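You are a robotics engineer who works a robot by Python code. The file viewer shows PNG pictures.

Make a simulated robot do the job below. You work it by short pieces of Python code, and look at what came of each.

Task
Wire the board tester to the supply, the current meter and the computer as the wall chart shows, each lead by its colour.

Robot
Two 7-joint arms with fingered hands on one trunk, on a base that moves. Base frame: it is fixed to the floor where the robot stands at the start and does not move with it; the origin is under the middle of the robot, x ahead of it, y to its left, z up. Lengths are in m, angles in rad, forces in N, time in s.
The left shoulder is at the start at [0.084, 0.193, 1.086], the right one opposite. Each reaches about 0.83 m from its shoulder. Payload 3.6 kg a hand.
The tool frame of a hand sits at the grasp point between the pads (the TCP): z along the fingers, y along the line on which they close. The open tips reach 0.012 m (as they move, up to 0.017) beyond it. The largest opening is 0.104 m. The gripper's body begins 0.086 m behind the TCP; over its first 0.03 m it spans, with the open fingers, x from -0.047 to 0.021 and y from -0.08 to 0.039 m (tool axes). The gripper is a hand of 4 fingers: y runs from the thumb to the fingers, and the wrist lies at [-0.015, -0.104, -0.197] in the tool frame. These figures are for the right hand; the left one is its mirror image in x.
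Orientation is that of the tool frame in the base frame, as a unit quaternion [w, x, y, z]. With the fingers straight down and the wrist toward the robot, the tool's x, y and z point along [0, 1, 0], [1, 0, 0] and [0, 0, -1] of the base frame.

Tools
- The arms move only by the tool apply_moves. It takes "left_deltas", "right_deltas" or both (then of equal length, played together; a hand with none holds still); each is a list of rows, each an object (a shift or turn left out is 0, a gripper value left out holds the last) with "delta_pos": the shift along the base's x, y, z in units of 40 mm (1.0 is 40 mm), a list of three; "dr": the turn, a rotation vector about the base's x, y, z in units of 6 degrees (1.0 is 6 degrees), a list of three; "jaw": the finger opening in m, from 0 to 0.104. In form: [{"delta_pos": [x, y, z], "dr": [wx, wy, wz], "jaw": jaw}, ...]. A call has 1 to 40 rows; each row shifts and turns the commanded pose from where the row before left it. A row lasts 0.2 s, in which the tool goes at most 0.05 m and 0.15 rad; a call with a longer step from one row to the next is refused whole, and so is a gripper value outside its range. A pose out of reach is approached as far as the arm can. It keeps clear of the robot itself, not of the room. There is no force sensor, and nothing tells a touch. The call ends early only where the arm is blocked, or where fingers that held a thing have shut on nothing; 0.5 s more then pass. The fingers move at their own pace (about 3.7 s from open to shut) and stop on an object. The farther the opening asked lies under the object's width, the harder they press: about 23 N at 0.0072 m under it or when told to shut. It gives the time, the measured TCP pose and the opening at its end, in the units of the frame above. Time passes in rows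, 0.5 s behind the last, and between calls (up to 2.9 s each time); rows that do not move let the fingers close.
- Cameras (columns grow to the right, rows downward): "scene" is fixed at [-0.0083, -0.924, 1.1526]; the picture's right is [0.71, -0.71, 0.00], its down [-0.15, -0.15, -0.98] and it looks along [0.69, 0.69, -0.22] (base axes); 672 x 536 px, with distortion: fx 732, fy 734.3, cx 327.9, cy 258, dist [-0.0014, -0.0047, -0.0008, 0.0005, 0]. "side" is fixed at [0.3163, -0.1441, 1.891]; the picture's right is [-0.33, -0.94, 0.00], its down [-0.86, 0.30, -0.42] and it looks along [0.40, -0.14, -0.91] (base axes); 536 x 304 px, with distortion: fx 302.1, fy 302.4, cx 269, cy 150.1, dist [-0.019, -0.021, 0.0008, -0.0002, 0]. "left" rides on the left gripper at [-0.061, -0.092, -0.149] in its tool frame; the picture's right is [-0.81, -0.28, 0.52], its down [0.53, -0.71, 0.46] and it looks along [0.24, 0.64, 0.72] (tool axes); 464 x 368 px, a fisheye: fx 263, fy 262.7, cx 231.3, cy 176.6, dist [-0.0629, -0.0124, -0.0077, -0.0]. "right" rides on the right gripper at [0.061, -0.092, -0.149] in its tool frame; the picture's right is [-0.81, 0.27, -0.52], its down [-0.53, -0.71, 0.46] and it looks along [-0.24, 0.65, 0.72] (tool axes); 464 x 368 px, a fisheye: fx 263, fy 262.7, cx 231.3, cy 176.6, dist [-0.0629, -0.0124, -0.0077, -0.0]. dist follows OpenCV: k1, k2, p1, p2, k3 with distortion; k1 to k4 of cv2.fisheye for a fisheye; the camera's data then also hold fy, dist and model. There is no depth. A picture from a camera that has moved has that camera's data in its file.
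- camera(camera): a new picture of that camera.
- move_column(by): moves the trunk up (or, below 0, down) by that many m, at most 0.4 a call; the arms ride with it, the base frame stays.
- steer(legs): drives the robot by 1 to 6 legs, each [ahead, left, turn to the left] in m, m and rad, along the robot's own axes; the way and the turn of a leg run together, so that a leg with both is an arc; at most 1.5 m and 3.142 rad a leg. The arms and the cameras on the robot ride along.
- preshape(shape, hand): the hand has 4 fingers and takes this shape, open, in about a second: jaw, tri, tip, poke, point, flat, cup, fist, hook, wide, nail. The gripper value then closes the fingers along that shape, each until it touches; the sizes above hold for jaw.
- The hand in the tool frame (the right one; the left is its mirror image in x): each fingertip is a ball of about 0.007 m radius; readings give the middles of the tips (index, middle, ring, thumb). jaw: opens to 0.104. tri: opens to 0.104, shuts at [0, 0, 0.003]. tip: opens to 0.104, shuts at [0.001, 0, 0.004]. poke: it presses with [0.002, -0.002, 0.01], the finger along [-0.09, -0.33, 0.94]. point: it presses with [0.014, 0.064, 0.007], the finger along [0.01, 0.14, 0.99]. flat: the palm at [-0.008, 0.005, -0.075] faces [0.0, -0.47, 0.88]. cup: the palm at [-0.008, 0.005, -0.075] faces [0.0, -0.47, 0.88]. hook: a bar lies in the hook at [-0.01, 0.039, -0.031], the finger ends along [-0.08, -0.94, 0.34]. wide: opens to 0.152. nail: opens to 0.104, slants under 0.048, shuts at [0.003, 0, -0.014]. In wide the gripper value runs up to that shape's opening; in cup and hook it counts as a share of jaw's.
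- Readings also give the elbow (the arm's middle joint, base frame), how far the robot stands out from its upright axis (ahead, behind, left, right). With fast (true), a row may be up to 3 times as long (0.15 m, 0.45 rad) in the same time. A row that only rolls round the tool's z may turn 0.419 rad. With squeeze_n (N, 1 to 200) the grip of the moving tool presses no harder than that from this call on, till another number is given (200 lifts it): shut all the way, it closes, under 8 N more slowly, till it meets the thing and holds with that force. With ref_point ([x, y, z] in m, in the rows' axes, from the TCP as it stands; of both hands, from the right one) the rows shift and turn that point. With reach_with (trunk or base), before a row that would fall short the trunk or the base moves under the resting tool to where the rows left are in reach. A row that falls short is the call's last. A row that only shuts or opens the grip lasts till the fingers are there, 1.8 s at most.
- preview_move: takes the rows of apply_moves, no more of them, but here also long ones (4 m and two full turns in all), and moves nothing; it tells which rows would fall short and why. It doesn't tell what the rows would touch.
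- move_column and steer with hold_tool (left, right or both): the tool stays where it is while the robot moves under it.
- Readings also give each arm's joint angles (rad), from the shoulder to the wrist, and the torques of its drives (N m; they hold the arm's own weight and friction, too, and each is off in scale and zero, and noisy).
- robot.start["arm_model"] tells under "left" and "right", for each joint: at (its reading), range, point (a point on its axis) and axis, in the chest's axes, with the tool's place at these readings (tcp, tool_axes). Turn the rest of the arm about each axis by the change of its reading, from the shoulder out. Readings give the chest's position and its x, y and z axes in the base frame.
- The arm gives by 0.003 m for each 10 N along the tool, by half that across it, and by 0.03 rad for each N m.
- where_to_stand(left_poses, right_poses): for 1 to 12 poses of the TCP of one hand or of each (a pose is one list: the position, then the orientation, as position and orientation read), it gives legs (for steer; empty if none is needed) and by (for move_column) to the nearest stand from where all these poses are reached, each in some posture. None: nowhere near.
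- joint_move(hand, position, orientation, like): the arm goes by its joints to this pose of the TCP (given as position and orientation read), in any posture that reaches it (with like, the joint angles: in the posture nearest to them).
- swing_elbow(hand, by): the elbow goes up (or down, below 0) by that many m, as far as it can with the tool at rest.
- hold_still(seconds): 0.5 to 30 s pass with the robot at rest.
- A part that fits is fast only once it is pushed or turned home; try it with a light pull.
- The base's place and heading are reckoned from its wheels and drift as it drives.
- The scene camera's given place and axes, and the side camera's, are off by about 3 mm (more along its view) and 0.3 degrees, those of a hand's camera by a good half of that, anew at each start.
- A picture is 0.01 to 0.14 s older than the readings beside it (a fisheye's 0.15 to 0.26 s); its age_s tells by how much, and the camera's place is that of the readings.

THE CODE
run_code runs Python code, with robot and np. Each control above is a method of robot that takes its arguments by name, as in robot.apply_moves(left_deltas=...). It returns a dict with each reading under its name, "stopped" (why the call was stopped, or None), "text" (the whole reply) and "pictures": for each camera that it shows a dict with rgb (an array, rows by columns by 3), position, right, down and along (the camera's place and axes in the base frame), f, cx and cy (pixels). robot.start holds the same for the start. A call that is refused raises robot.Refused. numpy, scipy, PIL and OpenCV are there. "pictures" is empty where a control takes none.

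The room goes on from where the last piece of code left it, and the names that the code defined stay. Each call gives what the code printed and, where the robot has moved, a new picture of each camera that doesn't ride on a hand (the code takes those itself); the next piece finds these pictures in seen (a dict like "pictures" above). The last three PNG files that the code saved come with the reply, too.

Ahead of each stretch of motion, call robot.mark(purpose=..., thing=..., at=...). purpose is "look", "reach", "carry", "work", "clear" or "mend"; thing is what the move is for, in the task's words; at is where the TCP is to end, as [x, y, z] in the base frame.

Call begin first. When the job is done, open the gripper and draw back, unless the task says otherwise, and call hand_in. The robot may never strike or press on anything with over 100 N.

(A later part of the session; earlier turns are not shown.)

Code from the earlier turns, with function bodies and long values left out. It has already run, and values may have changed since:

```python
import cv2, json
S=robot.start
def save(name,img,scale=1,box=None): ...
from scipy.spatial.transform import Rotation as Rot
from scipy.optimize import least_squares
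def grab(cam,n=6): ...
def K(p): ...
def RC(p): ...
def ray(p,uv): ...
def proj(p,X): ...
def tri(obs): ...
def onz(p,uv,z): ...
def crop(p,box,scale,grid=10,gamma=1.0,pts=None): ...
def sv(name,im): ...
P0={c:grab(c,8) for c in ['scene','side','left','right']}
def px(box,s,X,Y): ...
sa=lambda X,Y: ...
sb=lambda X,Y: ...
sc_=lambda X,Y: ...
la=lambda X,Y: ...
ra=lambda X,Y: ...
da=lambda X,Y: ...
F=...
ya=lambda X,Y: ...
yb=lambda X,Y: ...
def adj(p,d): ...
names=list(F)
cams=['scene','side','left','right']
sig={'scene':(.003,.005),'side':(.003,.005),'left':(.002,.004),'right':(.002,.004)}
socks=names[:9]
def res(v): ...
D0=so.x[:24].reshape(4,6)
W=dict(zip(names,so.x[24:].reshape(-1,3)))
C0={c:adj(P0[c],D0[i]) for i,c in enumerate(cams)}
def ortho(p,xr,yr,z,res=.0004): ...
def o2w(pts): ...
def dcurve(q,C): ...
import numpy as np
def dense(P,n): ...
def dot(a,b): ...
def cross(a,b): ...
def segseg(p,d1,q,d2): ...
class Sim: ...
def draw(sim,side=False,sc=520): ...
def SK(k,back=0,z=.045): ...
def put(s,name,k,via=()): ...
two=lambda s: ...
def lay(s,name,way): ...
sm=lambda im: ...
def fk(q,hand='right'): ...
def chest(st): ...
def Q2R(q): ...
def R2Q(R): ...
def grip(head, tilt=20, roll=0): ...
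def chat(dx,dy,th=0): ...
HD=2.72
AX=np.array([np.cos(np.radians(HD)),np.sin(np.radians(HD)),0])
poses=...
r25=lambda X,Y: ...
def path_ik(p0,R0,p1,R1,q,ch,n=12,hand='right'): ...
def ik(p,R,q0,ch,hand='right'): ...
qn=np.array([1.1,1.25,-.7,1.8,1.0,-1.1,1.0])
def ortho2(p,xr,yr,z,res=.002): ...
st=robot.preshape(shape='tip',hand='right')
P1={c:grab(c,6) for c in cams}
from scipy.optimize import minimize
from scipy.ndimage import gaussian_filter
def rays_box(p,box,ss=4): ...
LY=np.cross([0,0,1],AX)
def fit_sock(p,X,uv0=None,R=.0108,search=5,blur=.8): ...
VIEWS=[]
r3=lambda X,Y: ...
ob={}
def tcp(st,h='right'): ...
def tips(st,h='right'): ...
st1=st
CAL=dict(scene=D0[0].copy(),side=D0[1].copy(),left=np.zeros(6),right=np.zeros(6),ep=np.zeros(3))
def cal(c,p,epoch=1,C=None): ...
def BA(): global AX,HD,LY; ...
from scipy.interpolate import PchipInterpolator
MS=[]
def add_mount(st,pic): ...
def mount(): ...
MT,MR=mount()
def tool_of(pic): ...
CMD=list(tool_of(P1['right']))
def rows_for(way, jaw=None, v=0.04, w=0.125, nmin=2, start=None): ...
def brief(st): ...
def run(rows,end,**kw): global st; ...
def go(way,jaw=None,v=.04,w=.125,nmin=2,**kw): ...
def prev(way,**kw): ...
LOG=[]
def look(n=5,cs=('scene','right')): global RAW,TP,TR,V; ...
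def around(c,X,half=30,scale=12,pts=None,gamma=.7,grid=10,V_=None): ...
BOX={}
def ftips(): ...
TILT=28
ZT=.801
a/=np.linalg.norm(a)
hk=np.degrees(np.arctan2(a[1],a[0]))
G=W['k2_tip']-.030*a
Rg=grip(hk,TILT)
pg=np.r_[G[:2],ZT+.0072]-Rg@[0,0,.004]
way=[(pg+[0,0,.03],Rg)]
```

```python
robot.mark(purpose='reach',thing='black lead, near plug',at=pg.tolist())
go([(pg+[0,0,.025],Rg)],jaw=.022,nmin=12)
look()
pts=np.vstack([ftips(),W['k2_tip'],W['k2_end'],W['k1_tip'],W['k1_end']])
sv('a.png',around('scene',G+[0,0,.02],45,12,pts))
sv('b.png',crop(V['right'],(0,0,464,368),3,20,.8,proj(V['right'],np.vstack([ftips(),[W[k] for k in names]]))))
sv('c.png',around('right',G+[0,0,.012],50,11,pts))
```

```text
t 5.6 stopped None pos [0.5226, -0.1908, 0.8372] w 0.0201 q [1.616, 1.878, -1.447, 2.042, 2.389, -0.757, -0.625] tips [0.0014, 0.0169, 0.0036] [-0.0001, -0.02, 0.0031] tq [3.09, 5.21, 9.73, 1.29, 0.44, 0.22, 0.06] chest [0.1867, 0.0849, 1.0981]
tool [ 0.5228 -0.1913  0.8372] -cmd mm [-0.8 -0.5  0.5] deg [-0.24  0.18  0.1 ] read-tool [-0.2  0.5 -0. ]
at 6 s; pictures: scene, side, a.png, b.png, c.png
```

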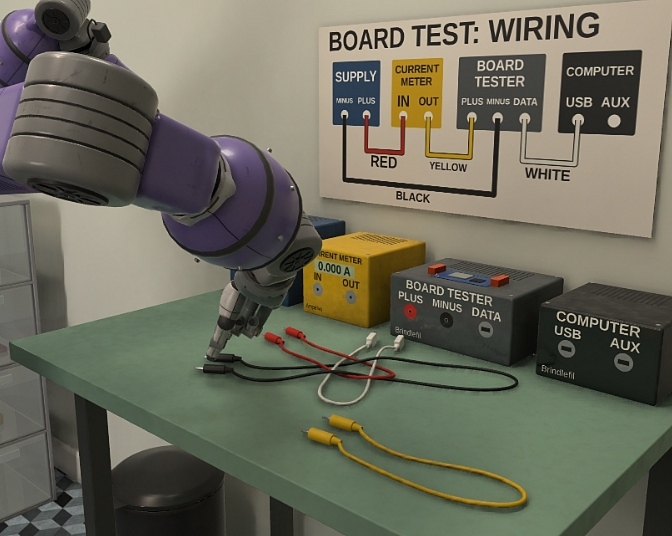

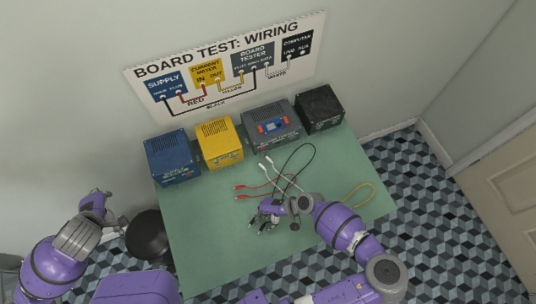

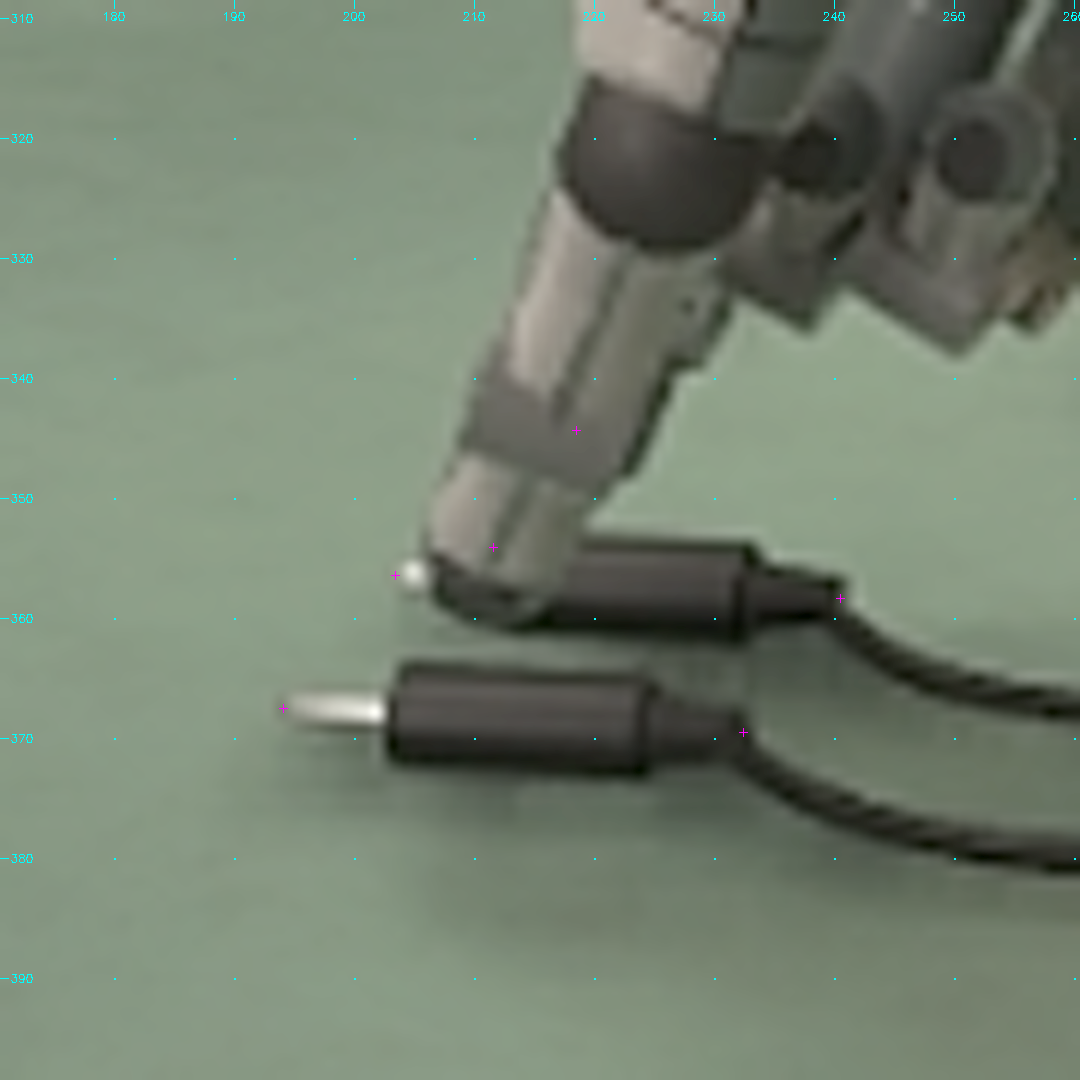

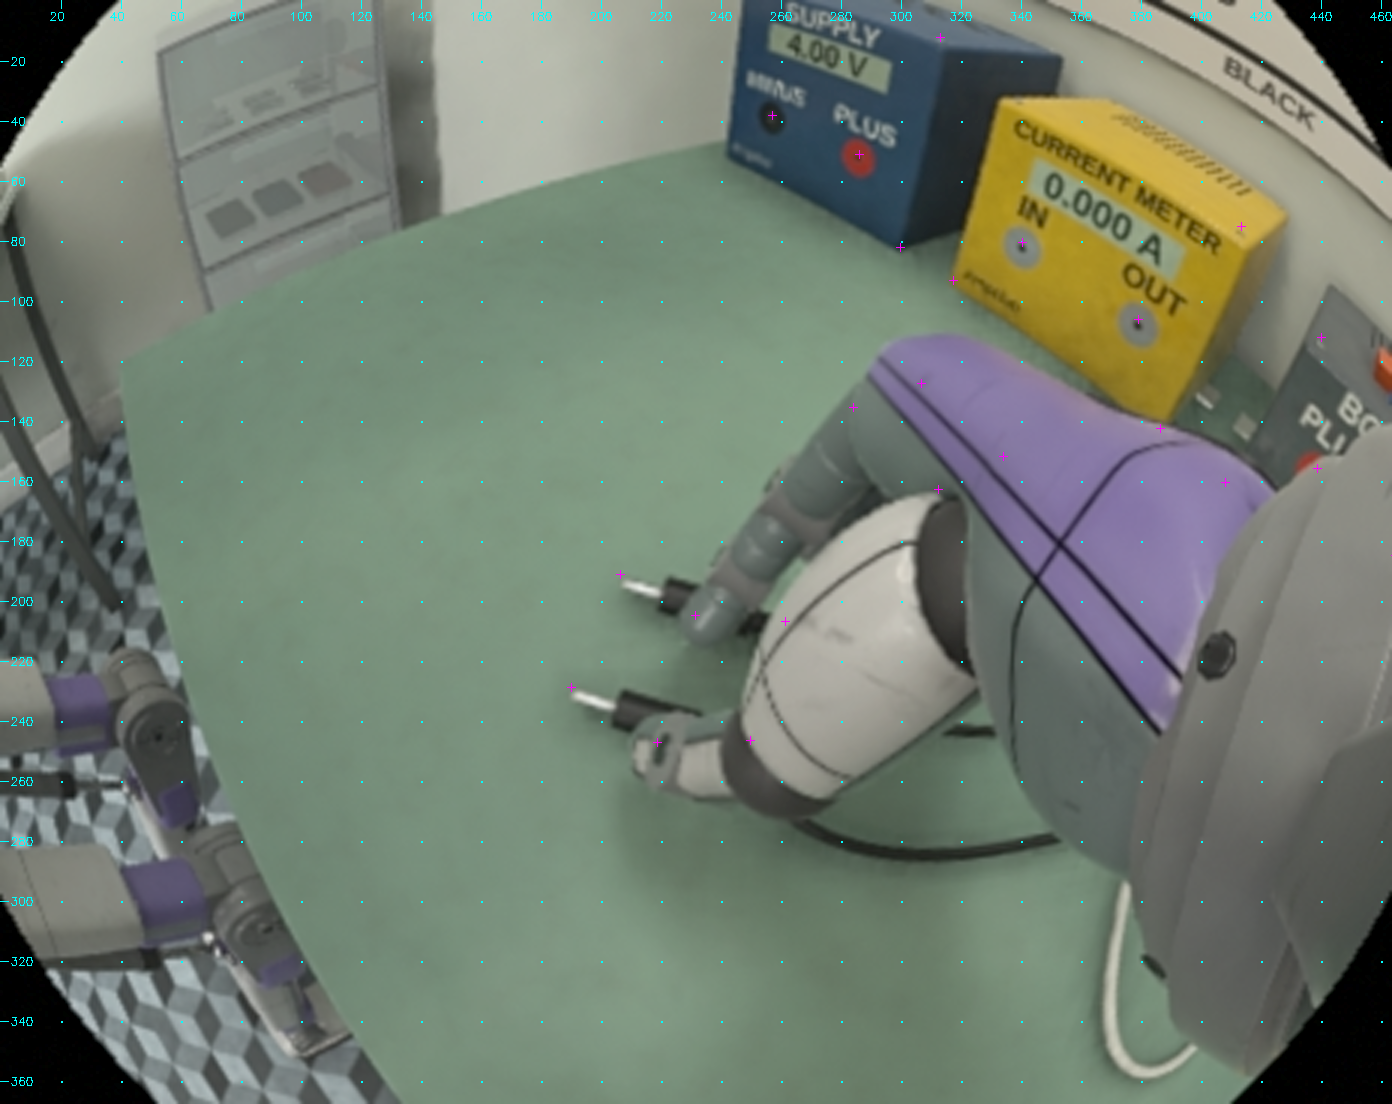

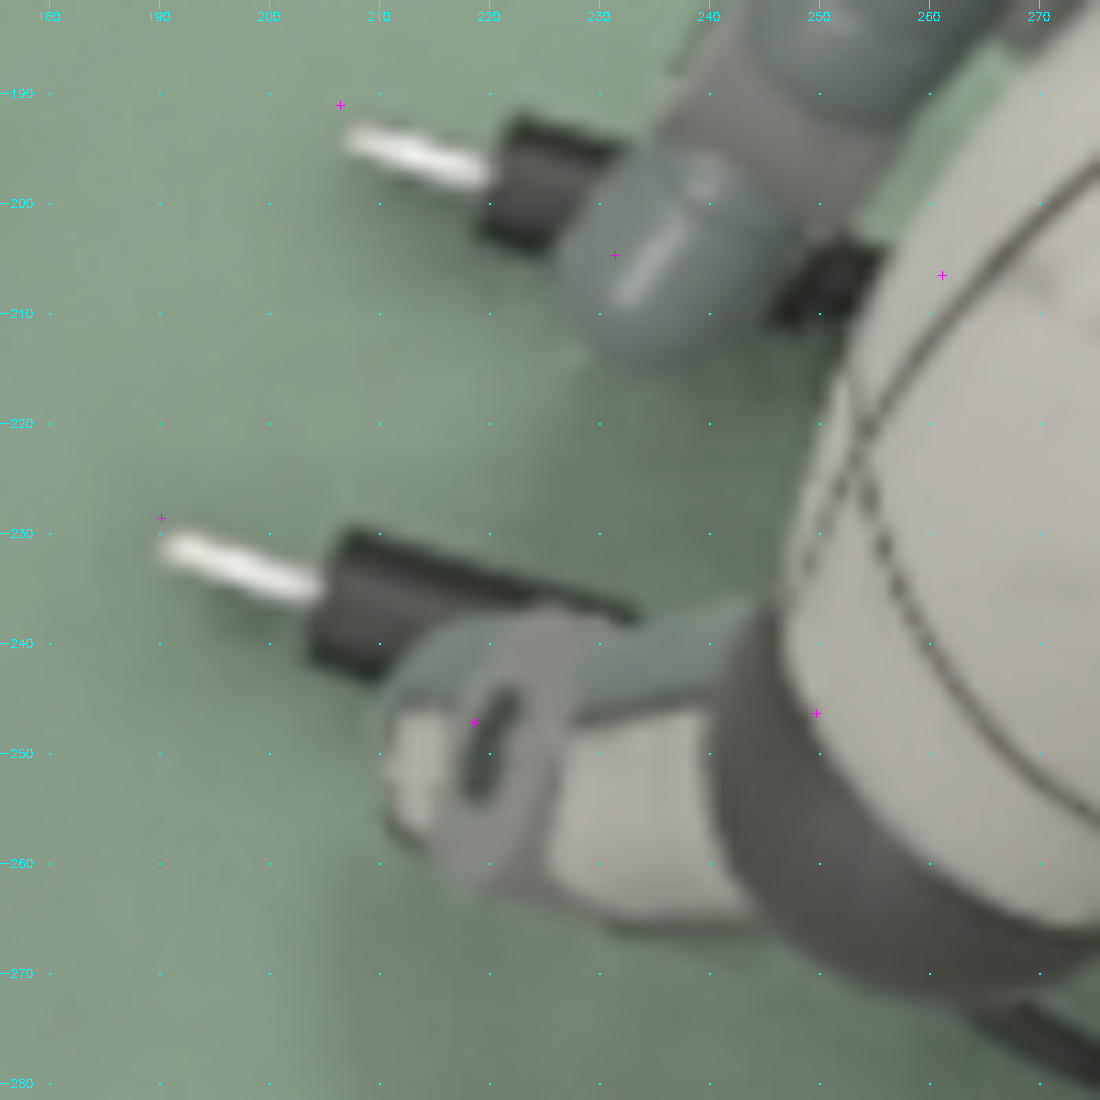

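```python
def bp(c,X,Y): return px(BOX[c][0],BOX[c][1],X,Y)
ob={}
for k in socks[:4]:
    uv,e=fit_sock(V['right'],W[k],search=2);ob[k]=(uv,.15)
ob['k1_tip']=(bp('right',343,135),.5);ob['k2_tip']=(bp('right',157,542),.5)
VIEWS.append(('right',RAW['right'],1,ob))
def tipw(s_,pic,i):
    p,R_=tool_of(pic);return p+R_@np.array(s_['right_fingertips'][i])
KNOWN=[('scene',P1['scene'],tipw(st1,P1['right'],3),(224.2,170.0),.5),('scene',P1['scene'],tipw(st1,P1['right'],0),(289.0,162.2),.7),
       ('scene',RAW['scene'],ftips()[1],(212.4,354.3),.6),('right',RAW['right'],ftips()[0],(234.8,205.2),1.5)]
import inspect
def BA():
    global AX,LY,HD
    nm=list(W)
    def un(v): return dict(scene=v[:6],side=v[6:12],left=v[12:18],right=v[18:24],ep=v[24:27]),v[27:].reshape(-1,3)
    def res(v,show=False):
        C,X=un(v);r=[]
        for c,p,ep,ob in VIEWS:
            idx=[nm.index(k) for k in ob]
            e=np.atleast_2d(proj(cal(c,p,ep,C),X[idx]))-np.array([o[0] for o in ob.values()])
            r.append((e/np.array([o[1] for o in ob.values()])[:,None]).ravel())
            if show: print(c,ep,'mean',np.round(e.mean(0),2),'rms',np.round(np.sqrt((e**2).mean()),2),np.round(e,1).tolist() if len(e)<7 else '')
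        for c,p,Xk,uv,s_ in KNOWN:
            r.append((proj(cal(c,p,1,C),Xk)-uv)/s_)
            if show: print('known',c,np.round(r[-1]*s_,1))
        for c in cams: r+= [C[c][:3]/sig[c][0],C[c][3:]/sig[c][1]]
        r.append(C['ep']/[.005,.005,.01]);r.append((X[:9,2]-X[:9,2].mean())/.0001)
        r.append((X[:9,0]-np.polyval(np.polyfit(X[:9,1],X[:9,0],1),X[:9,1]))/.0001)
        ii=[j for j,k in enumerate(nm) if k.endswith('_tip') or k.endswith('_end')];r.append((X[ii,2]-X[ii,2].mean())/.0003)
        return np.concatenate(r)
    v=np.r_[CAL['scene'],CAL['side'],CAL['left'],CAL['right'],CAL['ep'],np.array([W[k] for k in nm]).ravel()]
    so=least_squares(res,v,x_scale=.001,loss='soft_l1');C,X=un(so.x);CAL.update(C);W.update(zip(nm,X));res(so.x,True)
    sl=np.polyfit(X[:9,1],X[:9,0],1)[0];HD=np.degrees(np.arctan(-sl));AX=np.array([np.cos(np.radians(HD)),np.sin(np.radians(HD)),0]);LY=np.cross([0,0,1],AX)
    sd=np.sqrt(np.diag(np.linalg.inv(so.jac.T@so.jac)))
    print('rms',np.sqrt(np.mean(so.fun**2)),'HD',HD,'sd t_minus',sd[27+15:27+18]);print(CAL)
BA()
for k in socks+['k2_tip','k2_end']: print(k,W[k])
print(ftips())
```

```text
scene 0 mean [ 0.02 -0.01] rms 0.18 
side 0 mean [-0.16  0.1 ] rms 0.4 
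left 0 mean [ 0.05 -0.09] rms 0.25 
right 0 mean [-0.11  0.03] rms 0.28 
right 1 mean [0.08 0.03] rms 0.31 
left 1 mean [-0.15  0.1 ] rms 0.19 [[-0.1, 0.0], [-0.0, -0.0], [0.0, 0.1], [-0.5, 0.2]]
right 1 mean [ 0.04 -0.13] rms 0.21 [[0.3, 0.2], [0.2, 0.0], [-0.0, -0.1], [-0.1, -0.4], [-0.2, -0.3], [0.0, -0.1]]
known scene [ 0.3 -0. ]
known scene [-0.2  1.1]
known scene [-0.4 -1.5]
known right [-2.8  0.6]
rms 0.655353316419879 HD 3.04131323328628 sd t_minus [0.001  0.0012 0.0008]
{'scene': array([ 0.0053, -0.002 , -0.0019,  0.0005, -0.0003,  0.0076]), 'side': array([-0.    ,  0.0002,  0.0047, -0.0005, -0.0058,  0.0034]), 'left': array([-0.0012,  0.0008,  0.0015,  0.0017, -0.0004,  0.0011]), 'right': array([-0.0003,  0.0017, -0.0032, -0.0011, -0.0063, -0.0047]), 'ep': array([ 0.0015, -0.0001,  0.0028])}
s_minus [0.7792 0.0811 0.8448]
s_plus [0.783  0.011  0.8448]
m_in [ 0.7889 -0.0992  0.8448]
m_out [ 0.7926 -0.1695  0.8448]
t_plus [ 0.7986 -0.2828  0.8448]
t_minus [ 0.8019 -0.3449  0.8447]
t_data [ 0.8052 -0.4072  0.8448]
c_usb [ 0.8112 -0.5206  0.8448]
c_aux [ 0.8149 -0.5908  0.8448]
k2_tip [ 0.5032 -0.1653  0.8054]
k2_end [ 0.5346 -0.2055  0.8054]
[[ 0.5344 -0.1787  0.8346]
 [ 0.5061 -0.2024  0.8345]]
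at 6 s; pictures: none, as the robot has not moved
```

```python
ZT=.800
a=W['k2_tip']-W['k2_end'];a/=np.linalg.norm(a);G=W['k2_tip']-.030*a
d=np.r_[G[:2],ZT+.0074]-ftips().mean(0);print(d)
go([(CMD[0]+d*[1,1,.5],None),(CMD[0]+d,None)],v=.012)
look();print(ftips())
pts=np.vstack([ftips(),W['k2_tip'],W['k2_end'],W['k1_tip'],W['k1_end']])
sv('a.png',np.hstack([around('scene',G,30,12,pts),around('right',G,45,8,pts)]))
```

```text
[ 0.0014  0.0016 -0.0272]
t 6.9 stopped None pos [0.5239, -0.1889, 0.8117] w 0.0201 q [1.597, 1.834, -1.503, 2.014, 2.4, -0.702, -0.679] tips [0.0007, 0.0165, 0.0041] [0.0005, -0.0204, 0.0024] tq [2.05, 4.8, 7.57, 0.98, -0.18, 0.22, -0.04] chest [0.1864, 0.085, 1.0981]
tool [ 0.5251 -0.1903  0.8123] -cmd mm [ 0.1 -1.2  2.7] deg [-0.28  0.13  0.  ] read-tool [-1.2  1.4 -0.6]
[[ 0.5366 -0.1782  0.8089]
 [ 0.5079 -0.2015  0.8105]]
at 7 s; pictures: scene, side, a.png
```

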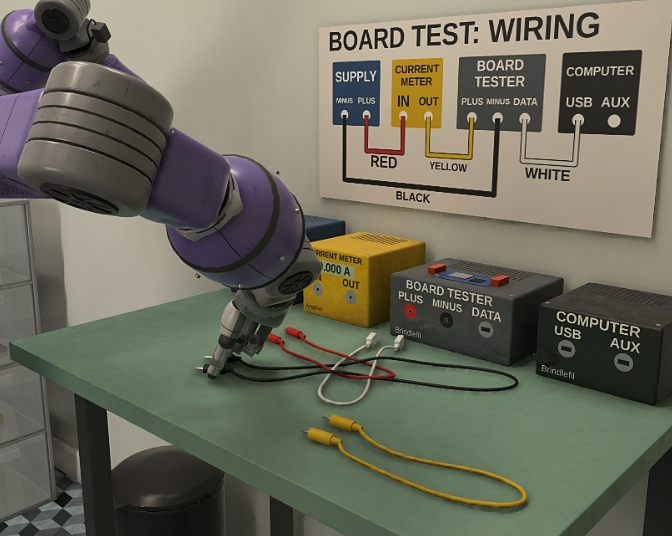

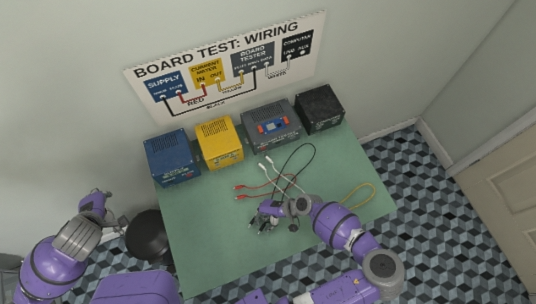

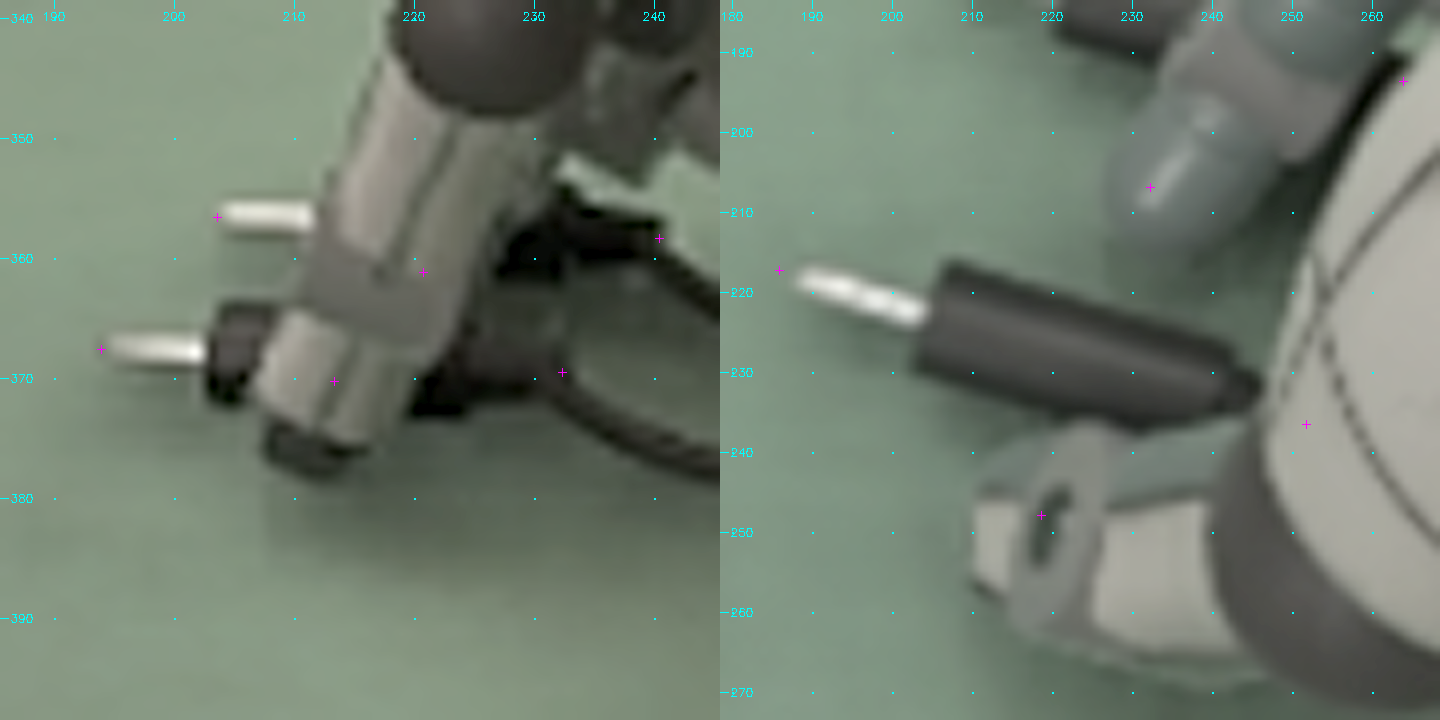

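```python
rows,end=rows_for([(CMD[0]+[0,0,.0016],None)],nmin=1)
rows+=[dict(jaw=0.)]
run(rows,end)
look();print(ftips())
pts=np.vstack([ftips(),W['k2_tip'],W['k2_end'],W['k1_tip'],W['k1_end']])
sv('a.png',np.hstack([around('scene',G,30,12,pts),around('right',G,45,8,pts)]))
```

```text
t 8.6 stopped None pos [0.5236, -0.1884, 0.812] w 0.0064 q [1.6, 1.836, -1.508, 2.014, 2.41, -0.7, -0.693] tips [0.0022, 0.0079, 0.0019] [0.0006, -0.0104, 0.0024] tq [3.27, 5.37, 8.17, 0.18, -0.02, 0.35, -0.09] chest [0.1865, 0.0851, 1.0981]
tool [ 0.5241 -0.1891  0.8127] -cmd mm [-0.9  0.1  1.5] deg [ 0.1  -0.11  0.07] read-tool [-0.5  0.7 -0.7]
[[ 0.5286 -0.182   0.812 ]
 [ 0.5148 -0.1941  0.8108]]
at 9 s; pictures: scene, side, a.png
```

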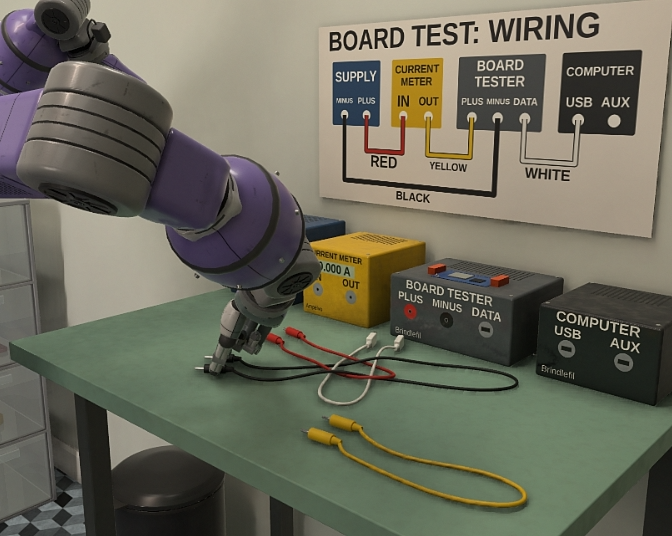

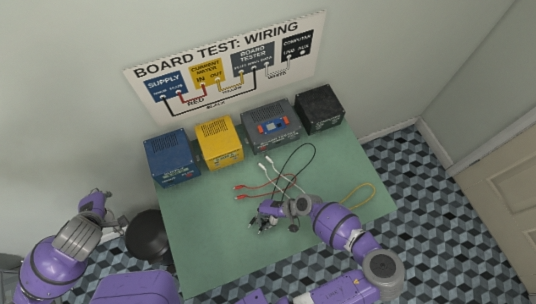

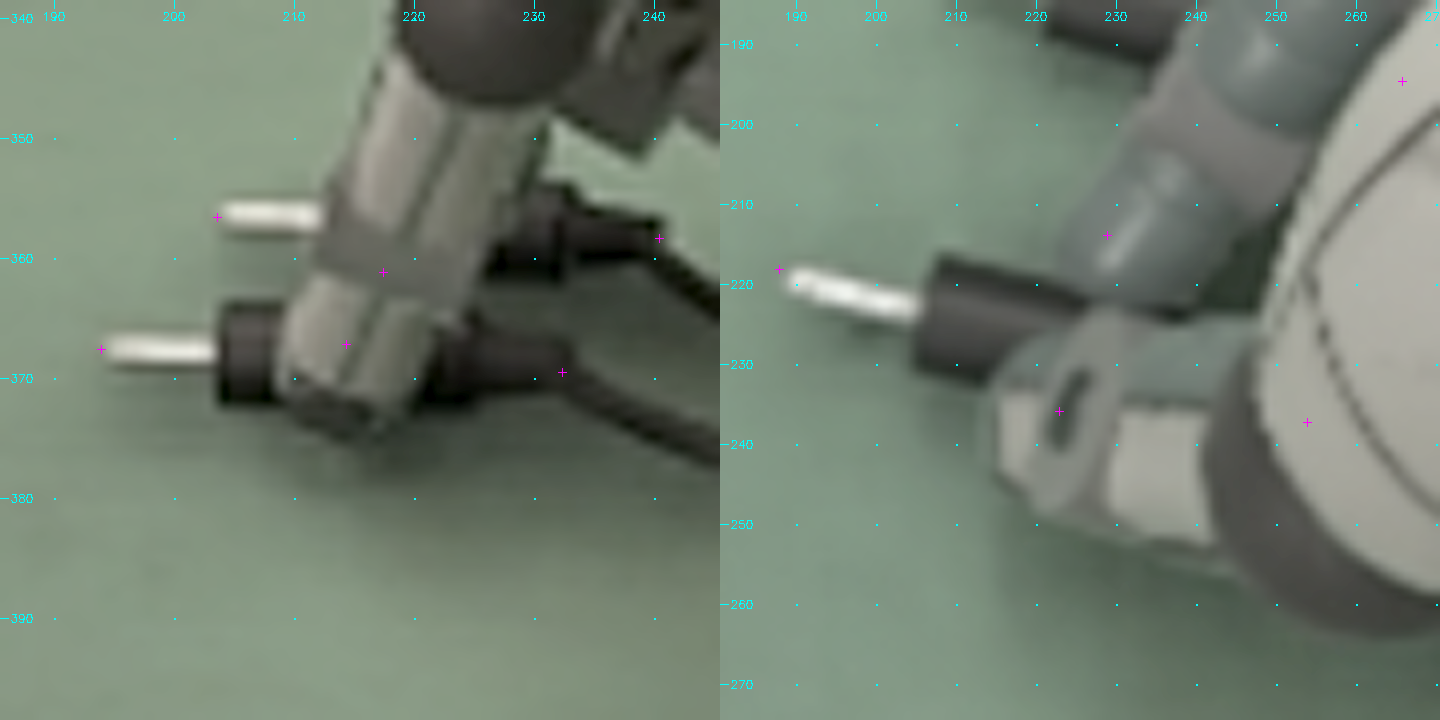

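```python
robot.mark(purpose='carry',thing='black lead plug to board tester MINUS',at=(W['t_minus']-.04*AX).tolist())
go([(CMD[0]+[0,0,.018],None)],v=.008)
look();print(ftips())
pts=np.vstack([ftips()])
sv('a.png',np.hstack([around('scene',TP,30,12,pts),around('right',TP,45,8,pts)]))
```

```text
t 10.0 stopped stopped in row 4 (right hand): the held thing left the tool; the commanded pose is now the measured one pos [0.5246, -0.1903, 0.829] w 0.0001 q [1.606, 1.864, -1.463, 2.033, 2.4, -0.735, -0.651] tips [0.0009, 0.0054, 0.004] [0.0005, -0.006, 0.0031] tq [3.92, 4.75, 9.47, 0.76, 0.55, 0.09, 0.01] chest [0.1867, 0.0849, 1.0981]
t: 10.0
left_position: [0.6364, 0.1952, 1.078]
left_orientation: [0.0, 0.631, 0.776, 0.001]
left_grip_width: 0.1036
left_shape: jaw
left_fingertips: [[-0.0061, 0.058, 0.003], [0.0114, 0.059, 0.0039], [0.0284, 0.06, 0.0001], [-0.0001, -0.0595, 0.0023]]
left_joint angles: [2.18, 0.311, -0.965, 1.78, 1.019, -2.011, 1.159]
left_joint torques: [13.07, 0.69, 4.5, 1.12, -0.61, 0.43, 0.11]
left_elbow: [0.446, 0.4105, 1.1107]
right_position: [0.5246, -0.1903, 0.829]
right_orientation: [-0.216, 0.429, 0.87, 0.108]
right_grip_width: 0.0001
right_shape: tip
right_fingertips: [[0.0009, 0.0054, 0.004], [-0.009, -0.0046, -0.0483], [-0.0246, -0.0075, -0.056], [0.0005, -0.006, 0.0031]]
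right_joint angles: [1.606, 1.864, -1.463, 2.033, 2.4, -0.735, -0.651]
right_joint torques: [3.92, 4.75, 9.47, 0.76, 0.55, 0.09, 0.01]
right_elbow: [0.2556, -0.4144, 1.1204]
right joints allow a turn about the tool's z of: [2.967, -2.793]
trunk travel left (down, up): [-0.317, 0.219]
robot x, y, heading: [0.1169, 0.0705, 0.205]
stands out: [0.607, 0.281, 0.334, 0.593]
chest position: [0.1867, 0.0849, 1.0981]
chest axes: [[0.817, 0.1713, -0.5506], [-0.2052, 0.9787, 0.0], [0.5389, 0.113, 0.8348]]
stopped in row 4 (right hand): the held thing left the tool; the commanded pose is now the measured one
tool [ 0.5243 -0.1914  0.83  ] -cmd mm [-0.6 -2.2  0.8] deg [-0.07 -0.01  0.05] read-tool [ 0.3  1.1 -1. ]
[[ 0.527  -0.186   0.8268]
 [ 0.5184 -0.1935  0.8275]]
at 10 s; pictures: scene, side, a.png
```

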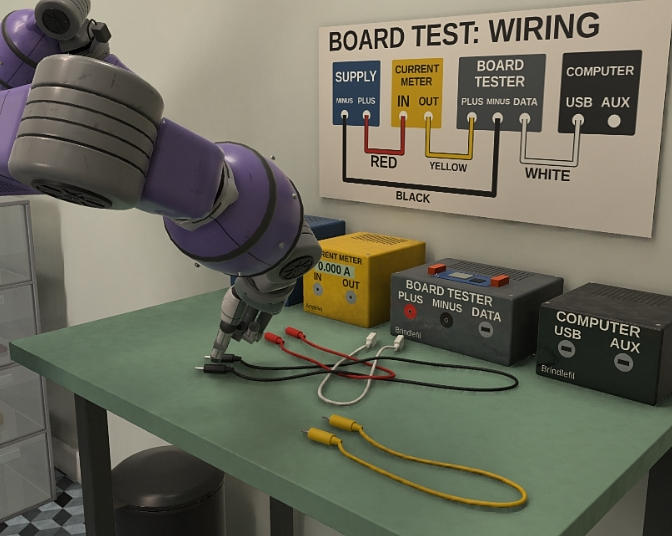

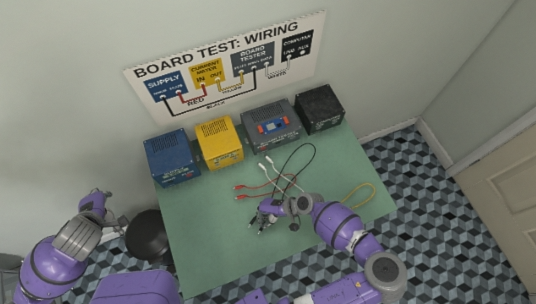

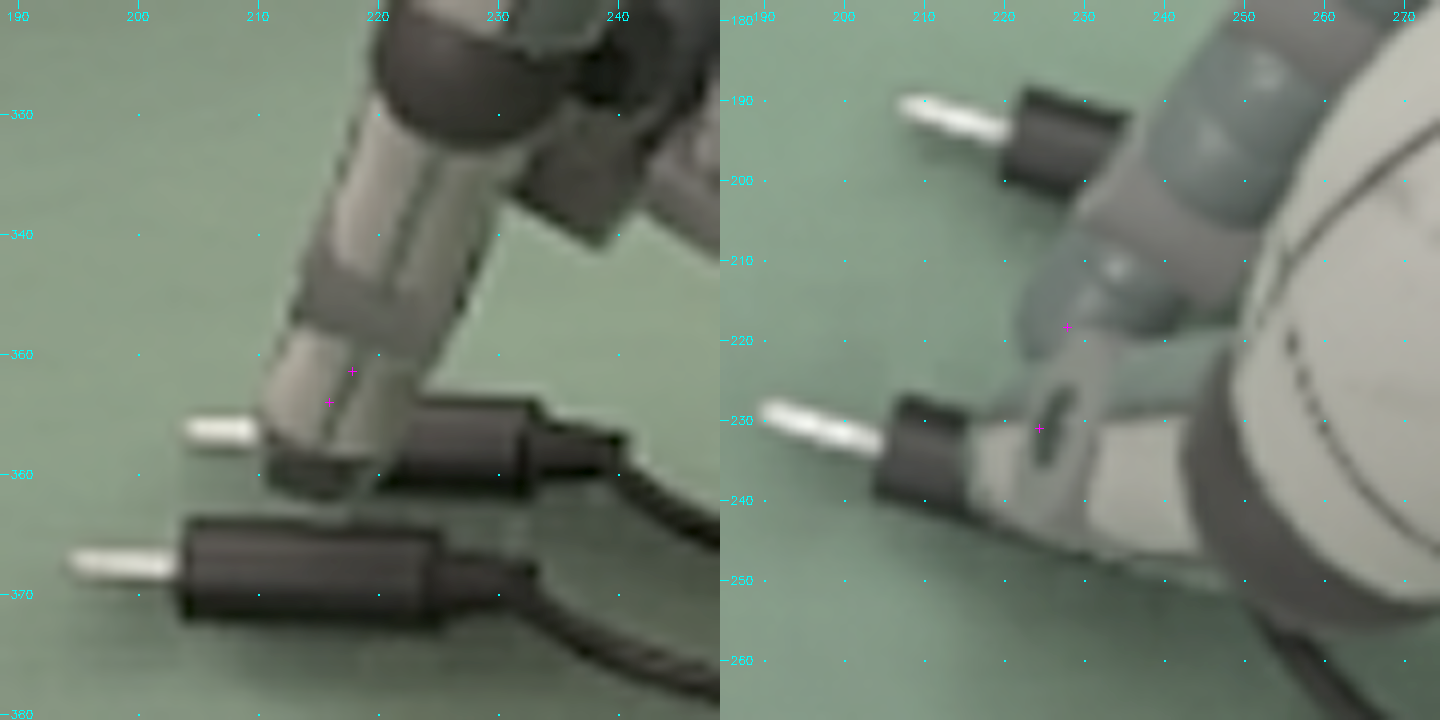

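```python
CMD[:]=[TP.copy(),TR.copy()]
robot.mark(purpose='mend',thing='black lead, near plug: grip anew with the nails',at=[.524,-.192,.797])
st=robot.preshape(shape='nail',hand='right');brief(st)
TILT=10;G=W['k2_tip']-.0335*a;Rg=grip(hk,TILT)
go([(np.r_[G[:2],.838]-Rg@[.003,0,-.012],Rg)],jaw=.022,nmin=12)
look();print(ftips())
pts=np.vstack([ftips(),W['k2_tip'],W['k1_tip']])
sv('a.png',np.hstack([around('scene',TP+[0,0,.01],40,9,pts),around('right',TP,45,8,pts)]))
```

```text
t 10.9 stopped None pos [0.5246, -0.1903, 0.829] w 0.0952 q [1.606, 1.864, -1.464, 2.033, 2.4, -0.735, -0.651] tips [0.0, 0.0542, 0.0029] [0.0001, -0.0542, 0.0031] tq [3.66, 4.96, 9.71, 0.99, 0.51, 0.11, 0.02] chest [0.1867, 0.0849, 1.0981]
t 14.1 stopped None pos [0.5243, -0.1926, 0.8256] w 0.0224 q [1.452, 1.957, -1.325, 2.262, 1.937, -0.49, -0.358] tips [0.0023, 0.0176, -0.0133] [0.0024, -0.0193, -0.0153] tq [2.36, 5.46, 8.48, 1.17, 0.18, 0.57, -0.01] chest [0.1868, 0.0849, 1.0981]
tool [ 0.5241 -0.192   0.8255] -cmd mm [-0.3  0.4 -0.1] deg [0.3  0.02 0.05] read-tool [ 0.2 -0.6  0.1]
[[ 0.5381 -0.1814  0.8391]
 [ 0.509  -0.2041  0.841 ]]
at 14 s; pictures: scene, side, a.png
```

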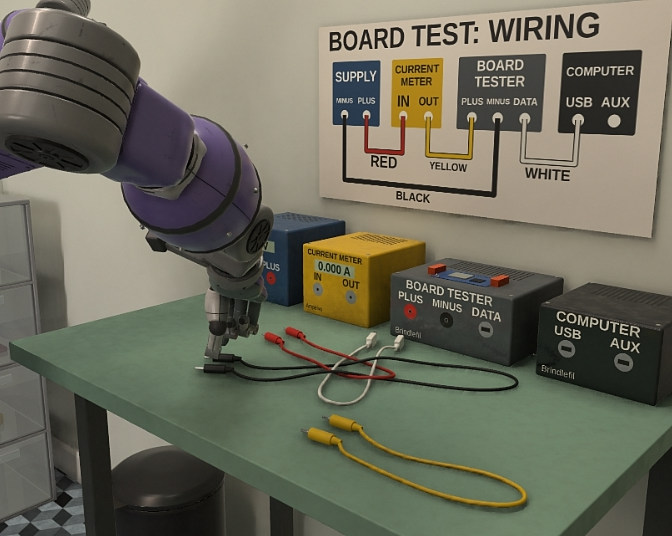

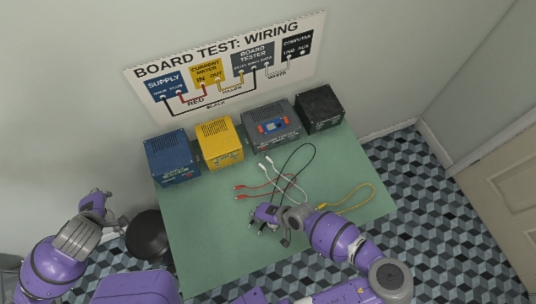

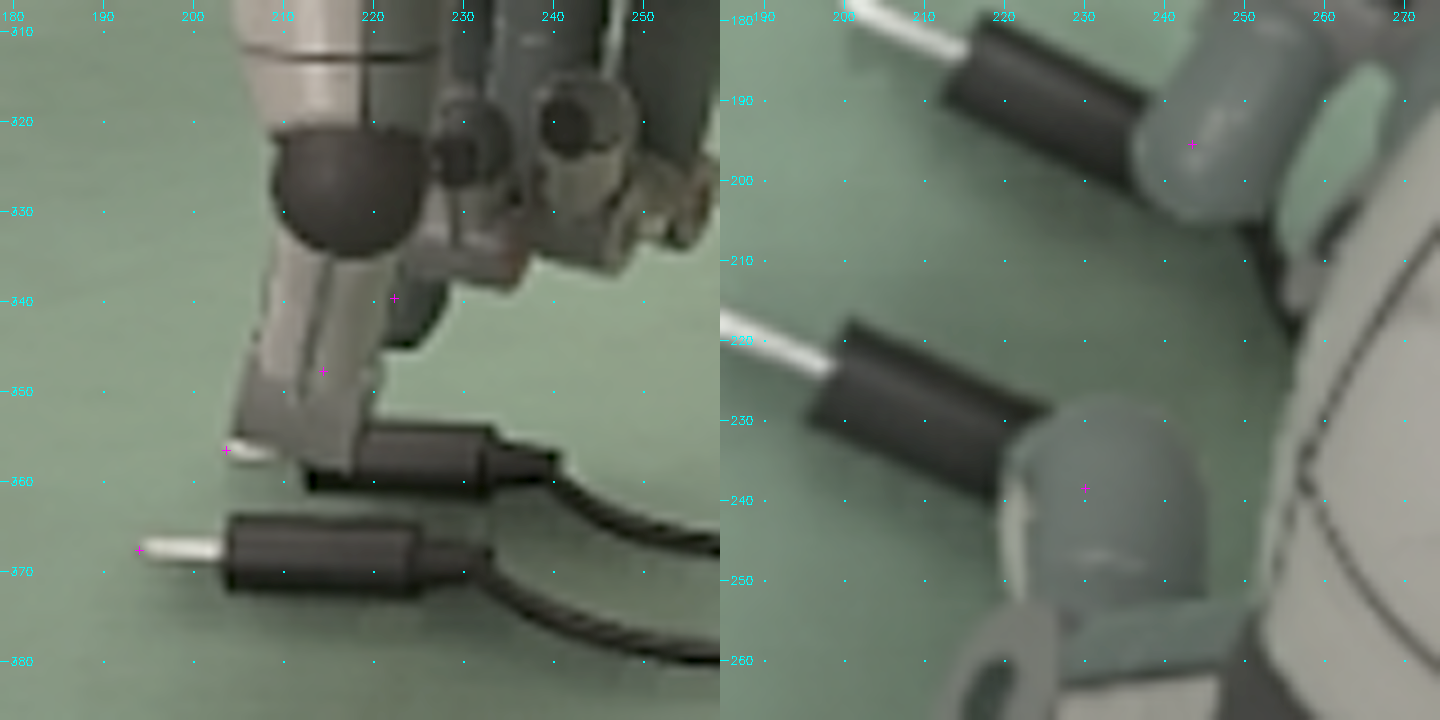

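```python
G=W['k2_tip']-.0345*a
d=np.r_[G[:2],.8092]-ftips().mean(0);print(d)
go([(CMD[0]+d*[1,1,.5],None),(CMD[0]+d,None)],v=.012)
look();print(ftips())
pts=np.vstack([ftips(),W['k2_tip'],W['k1_tip']])
sv('a.png',np.hstack([around('scene',G,30,12,pts),around('right',G,45,8,pts)]))
```

```text
[ 0.0009  0.0003 -0.0308]
t 15.3 stopped None pos [0.5257, -0.1924, 0.7936] w 0.0224 q [1.401, 1.901, -1.381, 2.231, 1.871, -0.4, -0.358] tips [0.0023, 0.0176, -0.0133] [0.0024, -0.0193, -0.0153] tq [2.93, 6.58, 8.2, 1.84, 0.13, 0.58, 0.09] chest [0.1867, 0.0848, 1.0981]
tool [ 0.5253 -0.1925  0.7935] -cmd mm [ 0.  -0.4 -1.3] deg [ 0.06 -0.22  0.05] read-tool [0.4 0.1 0.1]
[[ 0.5392 -0.1818  0.8071]
 [ 0.5101 -0.2045  0.8089]]
at 15 s; pictures: scene, side, a.png
```

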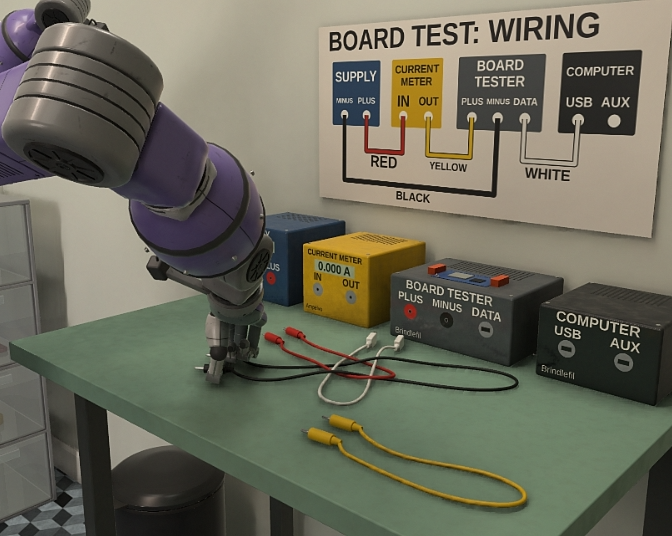

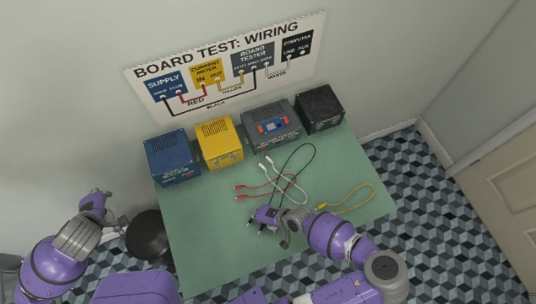

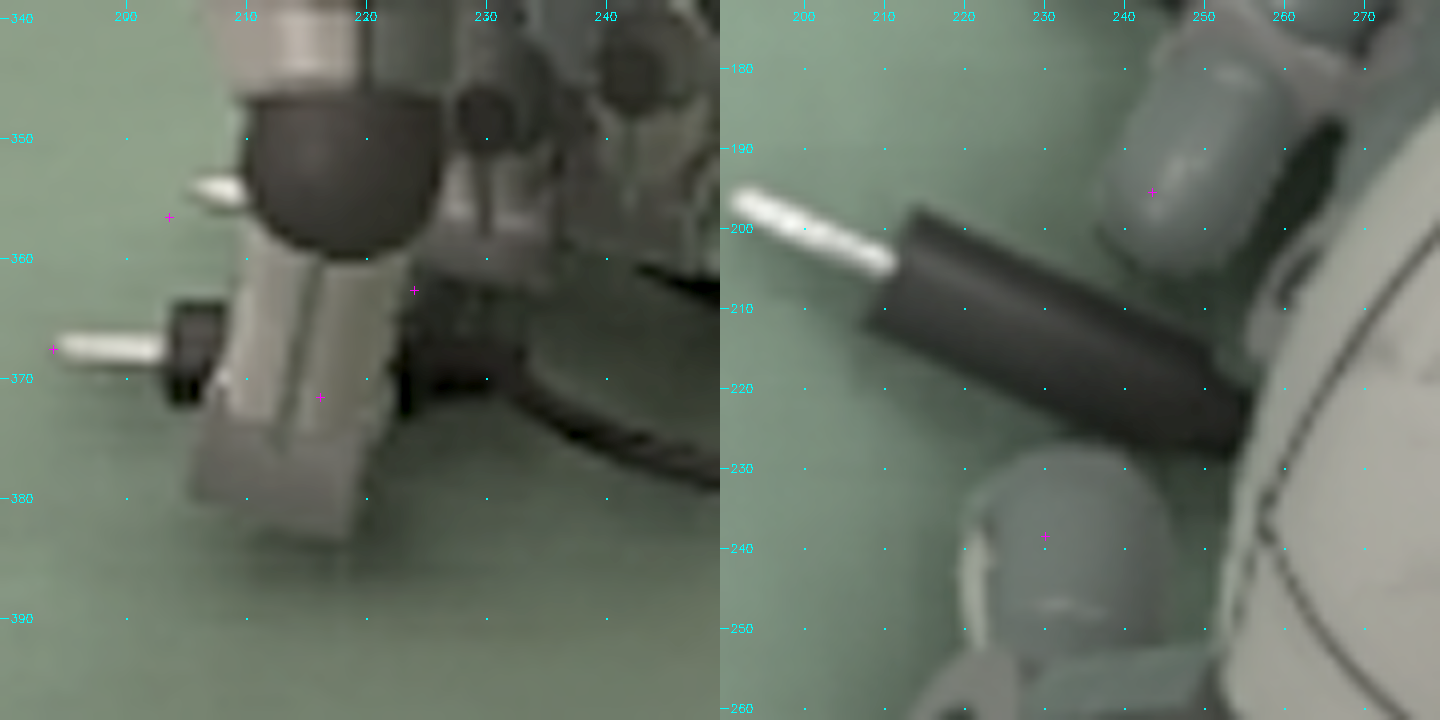

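```python
rows,end=rows_for([(CMD[0]+[0,0,-.0017],None)],nmin=1)
rows+=[dict(jaw=0.)]
run(rows,end,squeeze_n=5)
look();print(ftips())
pts=np.vstack([ftips(),W['k2_tip'],W['k1_tip']])
sv('a.png',np.hstack([around('scene',G,30,12,pts),around('right',G,45,8,pts)]))
```

```text
t 17.1 stopped None pos [0.5238, -0.191, 0.7931] w 0.0069 q [1.4, 1.901, -1.381, 2.231, 1.866, -0.396, -0.354] tips [0.0042, 0.0087, -0.0142] [0.0023, -0.0128, -0.0147] tq [3.32, 6.47, 8.17, 1.42, 0.16, 0.43, 0.06] chest [0.1867, 0.0849, 1.0981]
tool [ 0.5245 -0.1917  0.7928] -cmd mm [-0.7  0.4 -0.3] deg [ 0.02 -0.23  0.16] read-tool [-0.7  0.7  0.3]
[[ 0.5303 -0.1851  0.8075]
 [ 0.5145 -0.1998  0.8076]]
at 17 s; pictures: scene, side, a.png
```

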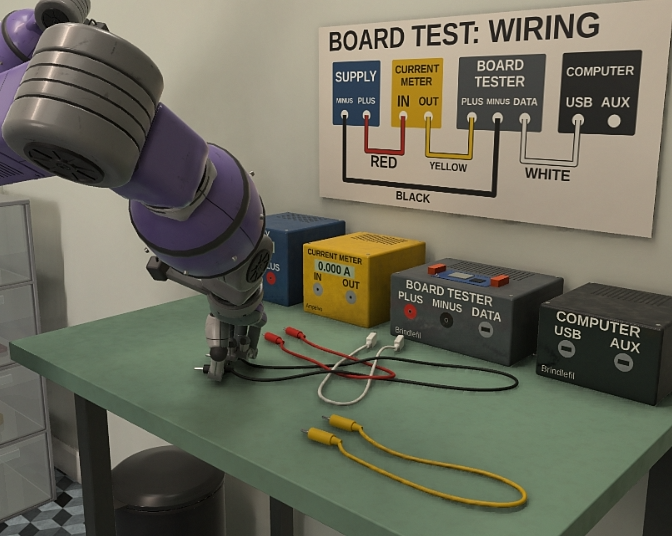

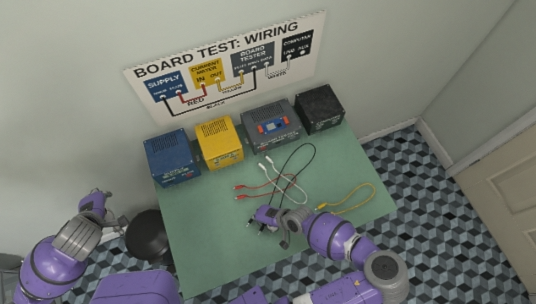

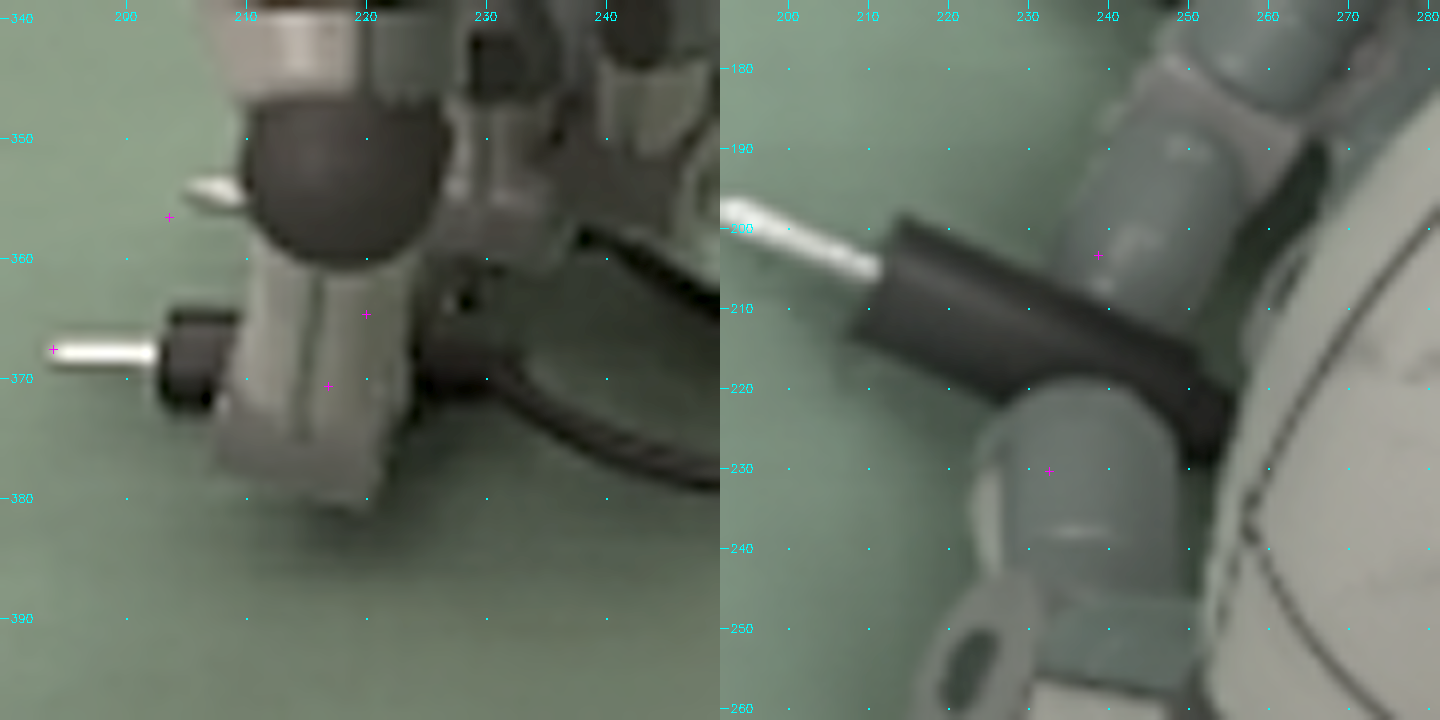

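```python
robot.mark(purpose='carry',thing='black lead plug to board tester MINUS',at=(W['t_minus']-.04*AX-[0,0,.014]).tolist())
go([(CMD[0]+[0,0,.03],None)],v=.009)
look();print(ftips())
pts=np.vstack([ftips()])
sv('a.png',np.hstack([around('scene',ftips().mean(0),30,12,pts),around('right',ftips().mean(0)+.012*a,45,8,pts)]))
```

```text
t 18.4 stopped None pos [0.5236, -0.192, 0.8224] w 0.0069 q [1.431, 1.951, -1.318, 2.264, 1.915, -0.471, -0.346] tips [0.0042, 0.0087, -0.0142] [0.0023, -0.0128, -0.0147] tq [3.47, 5.95, 8.91, 1.11, 0.28, 0.4, 0.03] chest [0.1867, 0.0849, 1.0981]
tool [ 0.525  -0.1917  0.8226] -cmd mm [-0.2  0.4 -0.6] deg [-0.07 -0.12  0.14] read-tool [-1.4 -0.3 -0.2]
[[ 0.5309 -0.185   0.8373]
 [ 0.515  -0.1997  0.8374]]
at 18 s; pictures: scene, side, a.png
```

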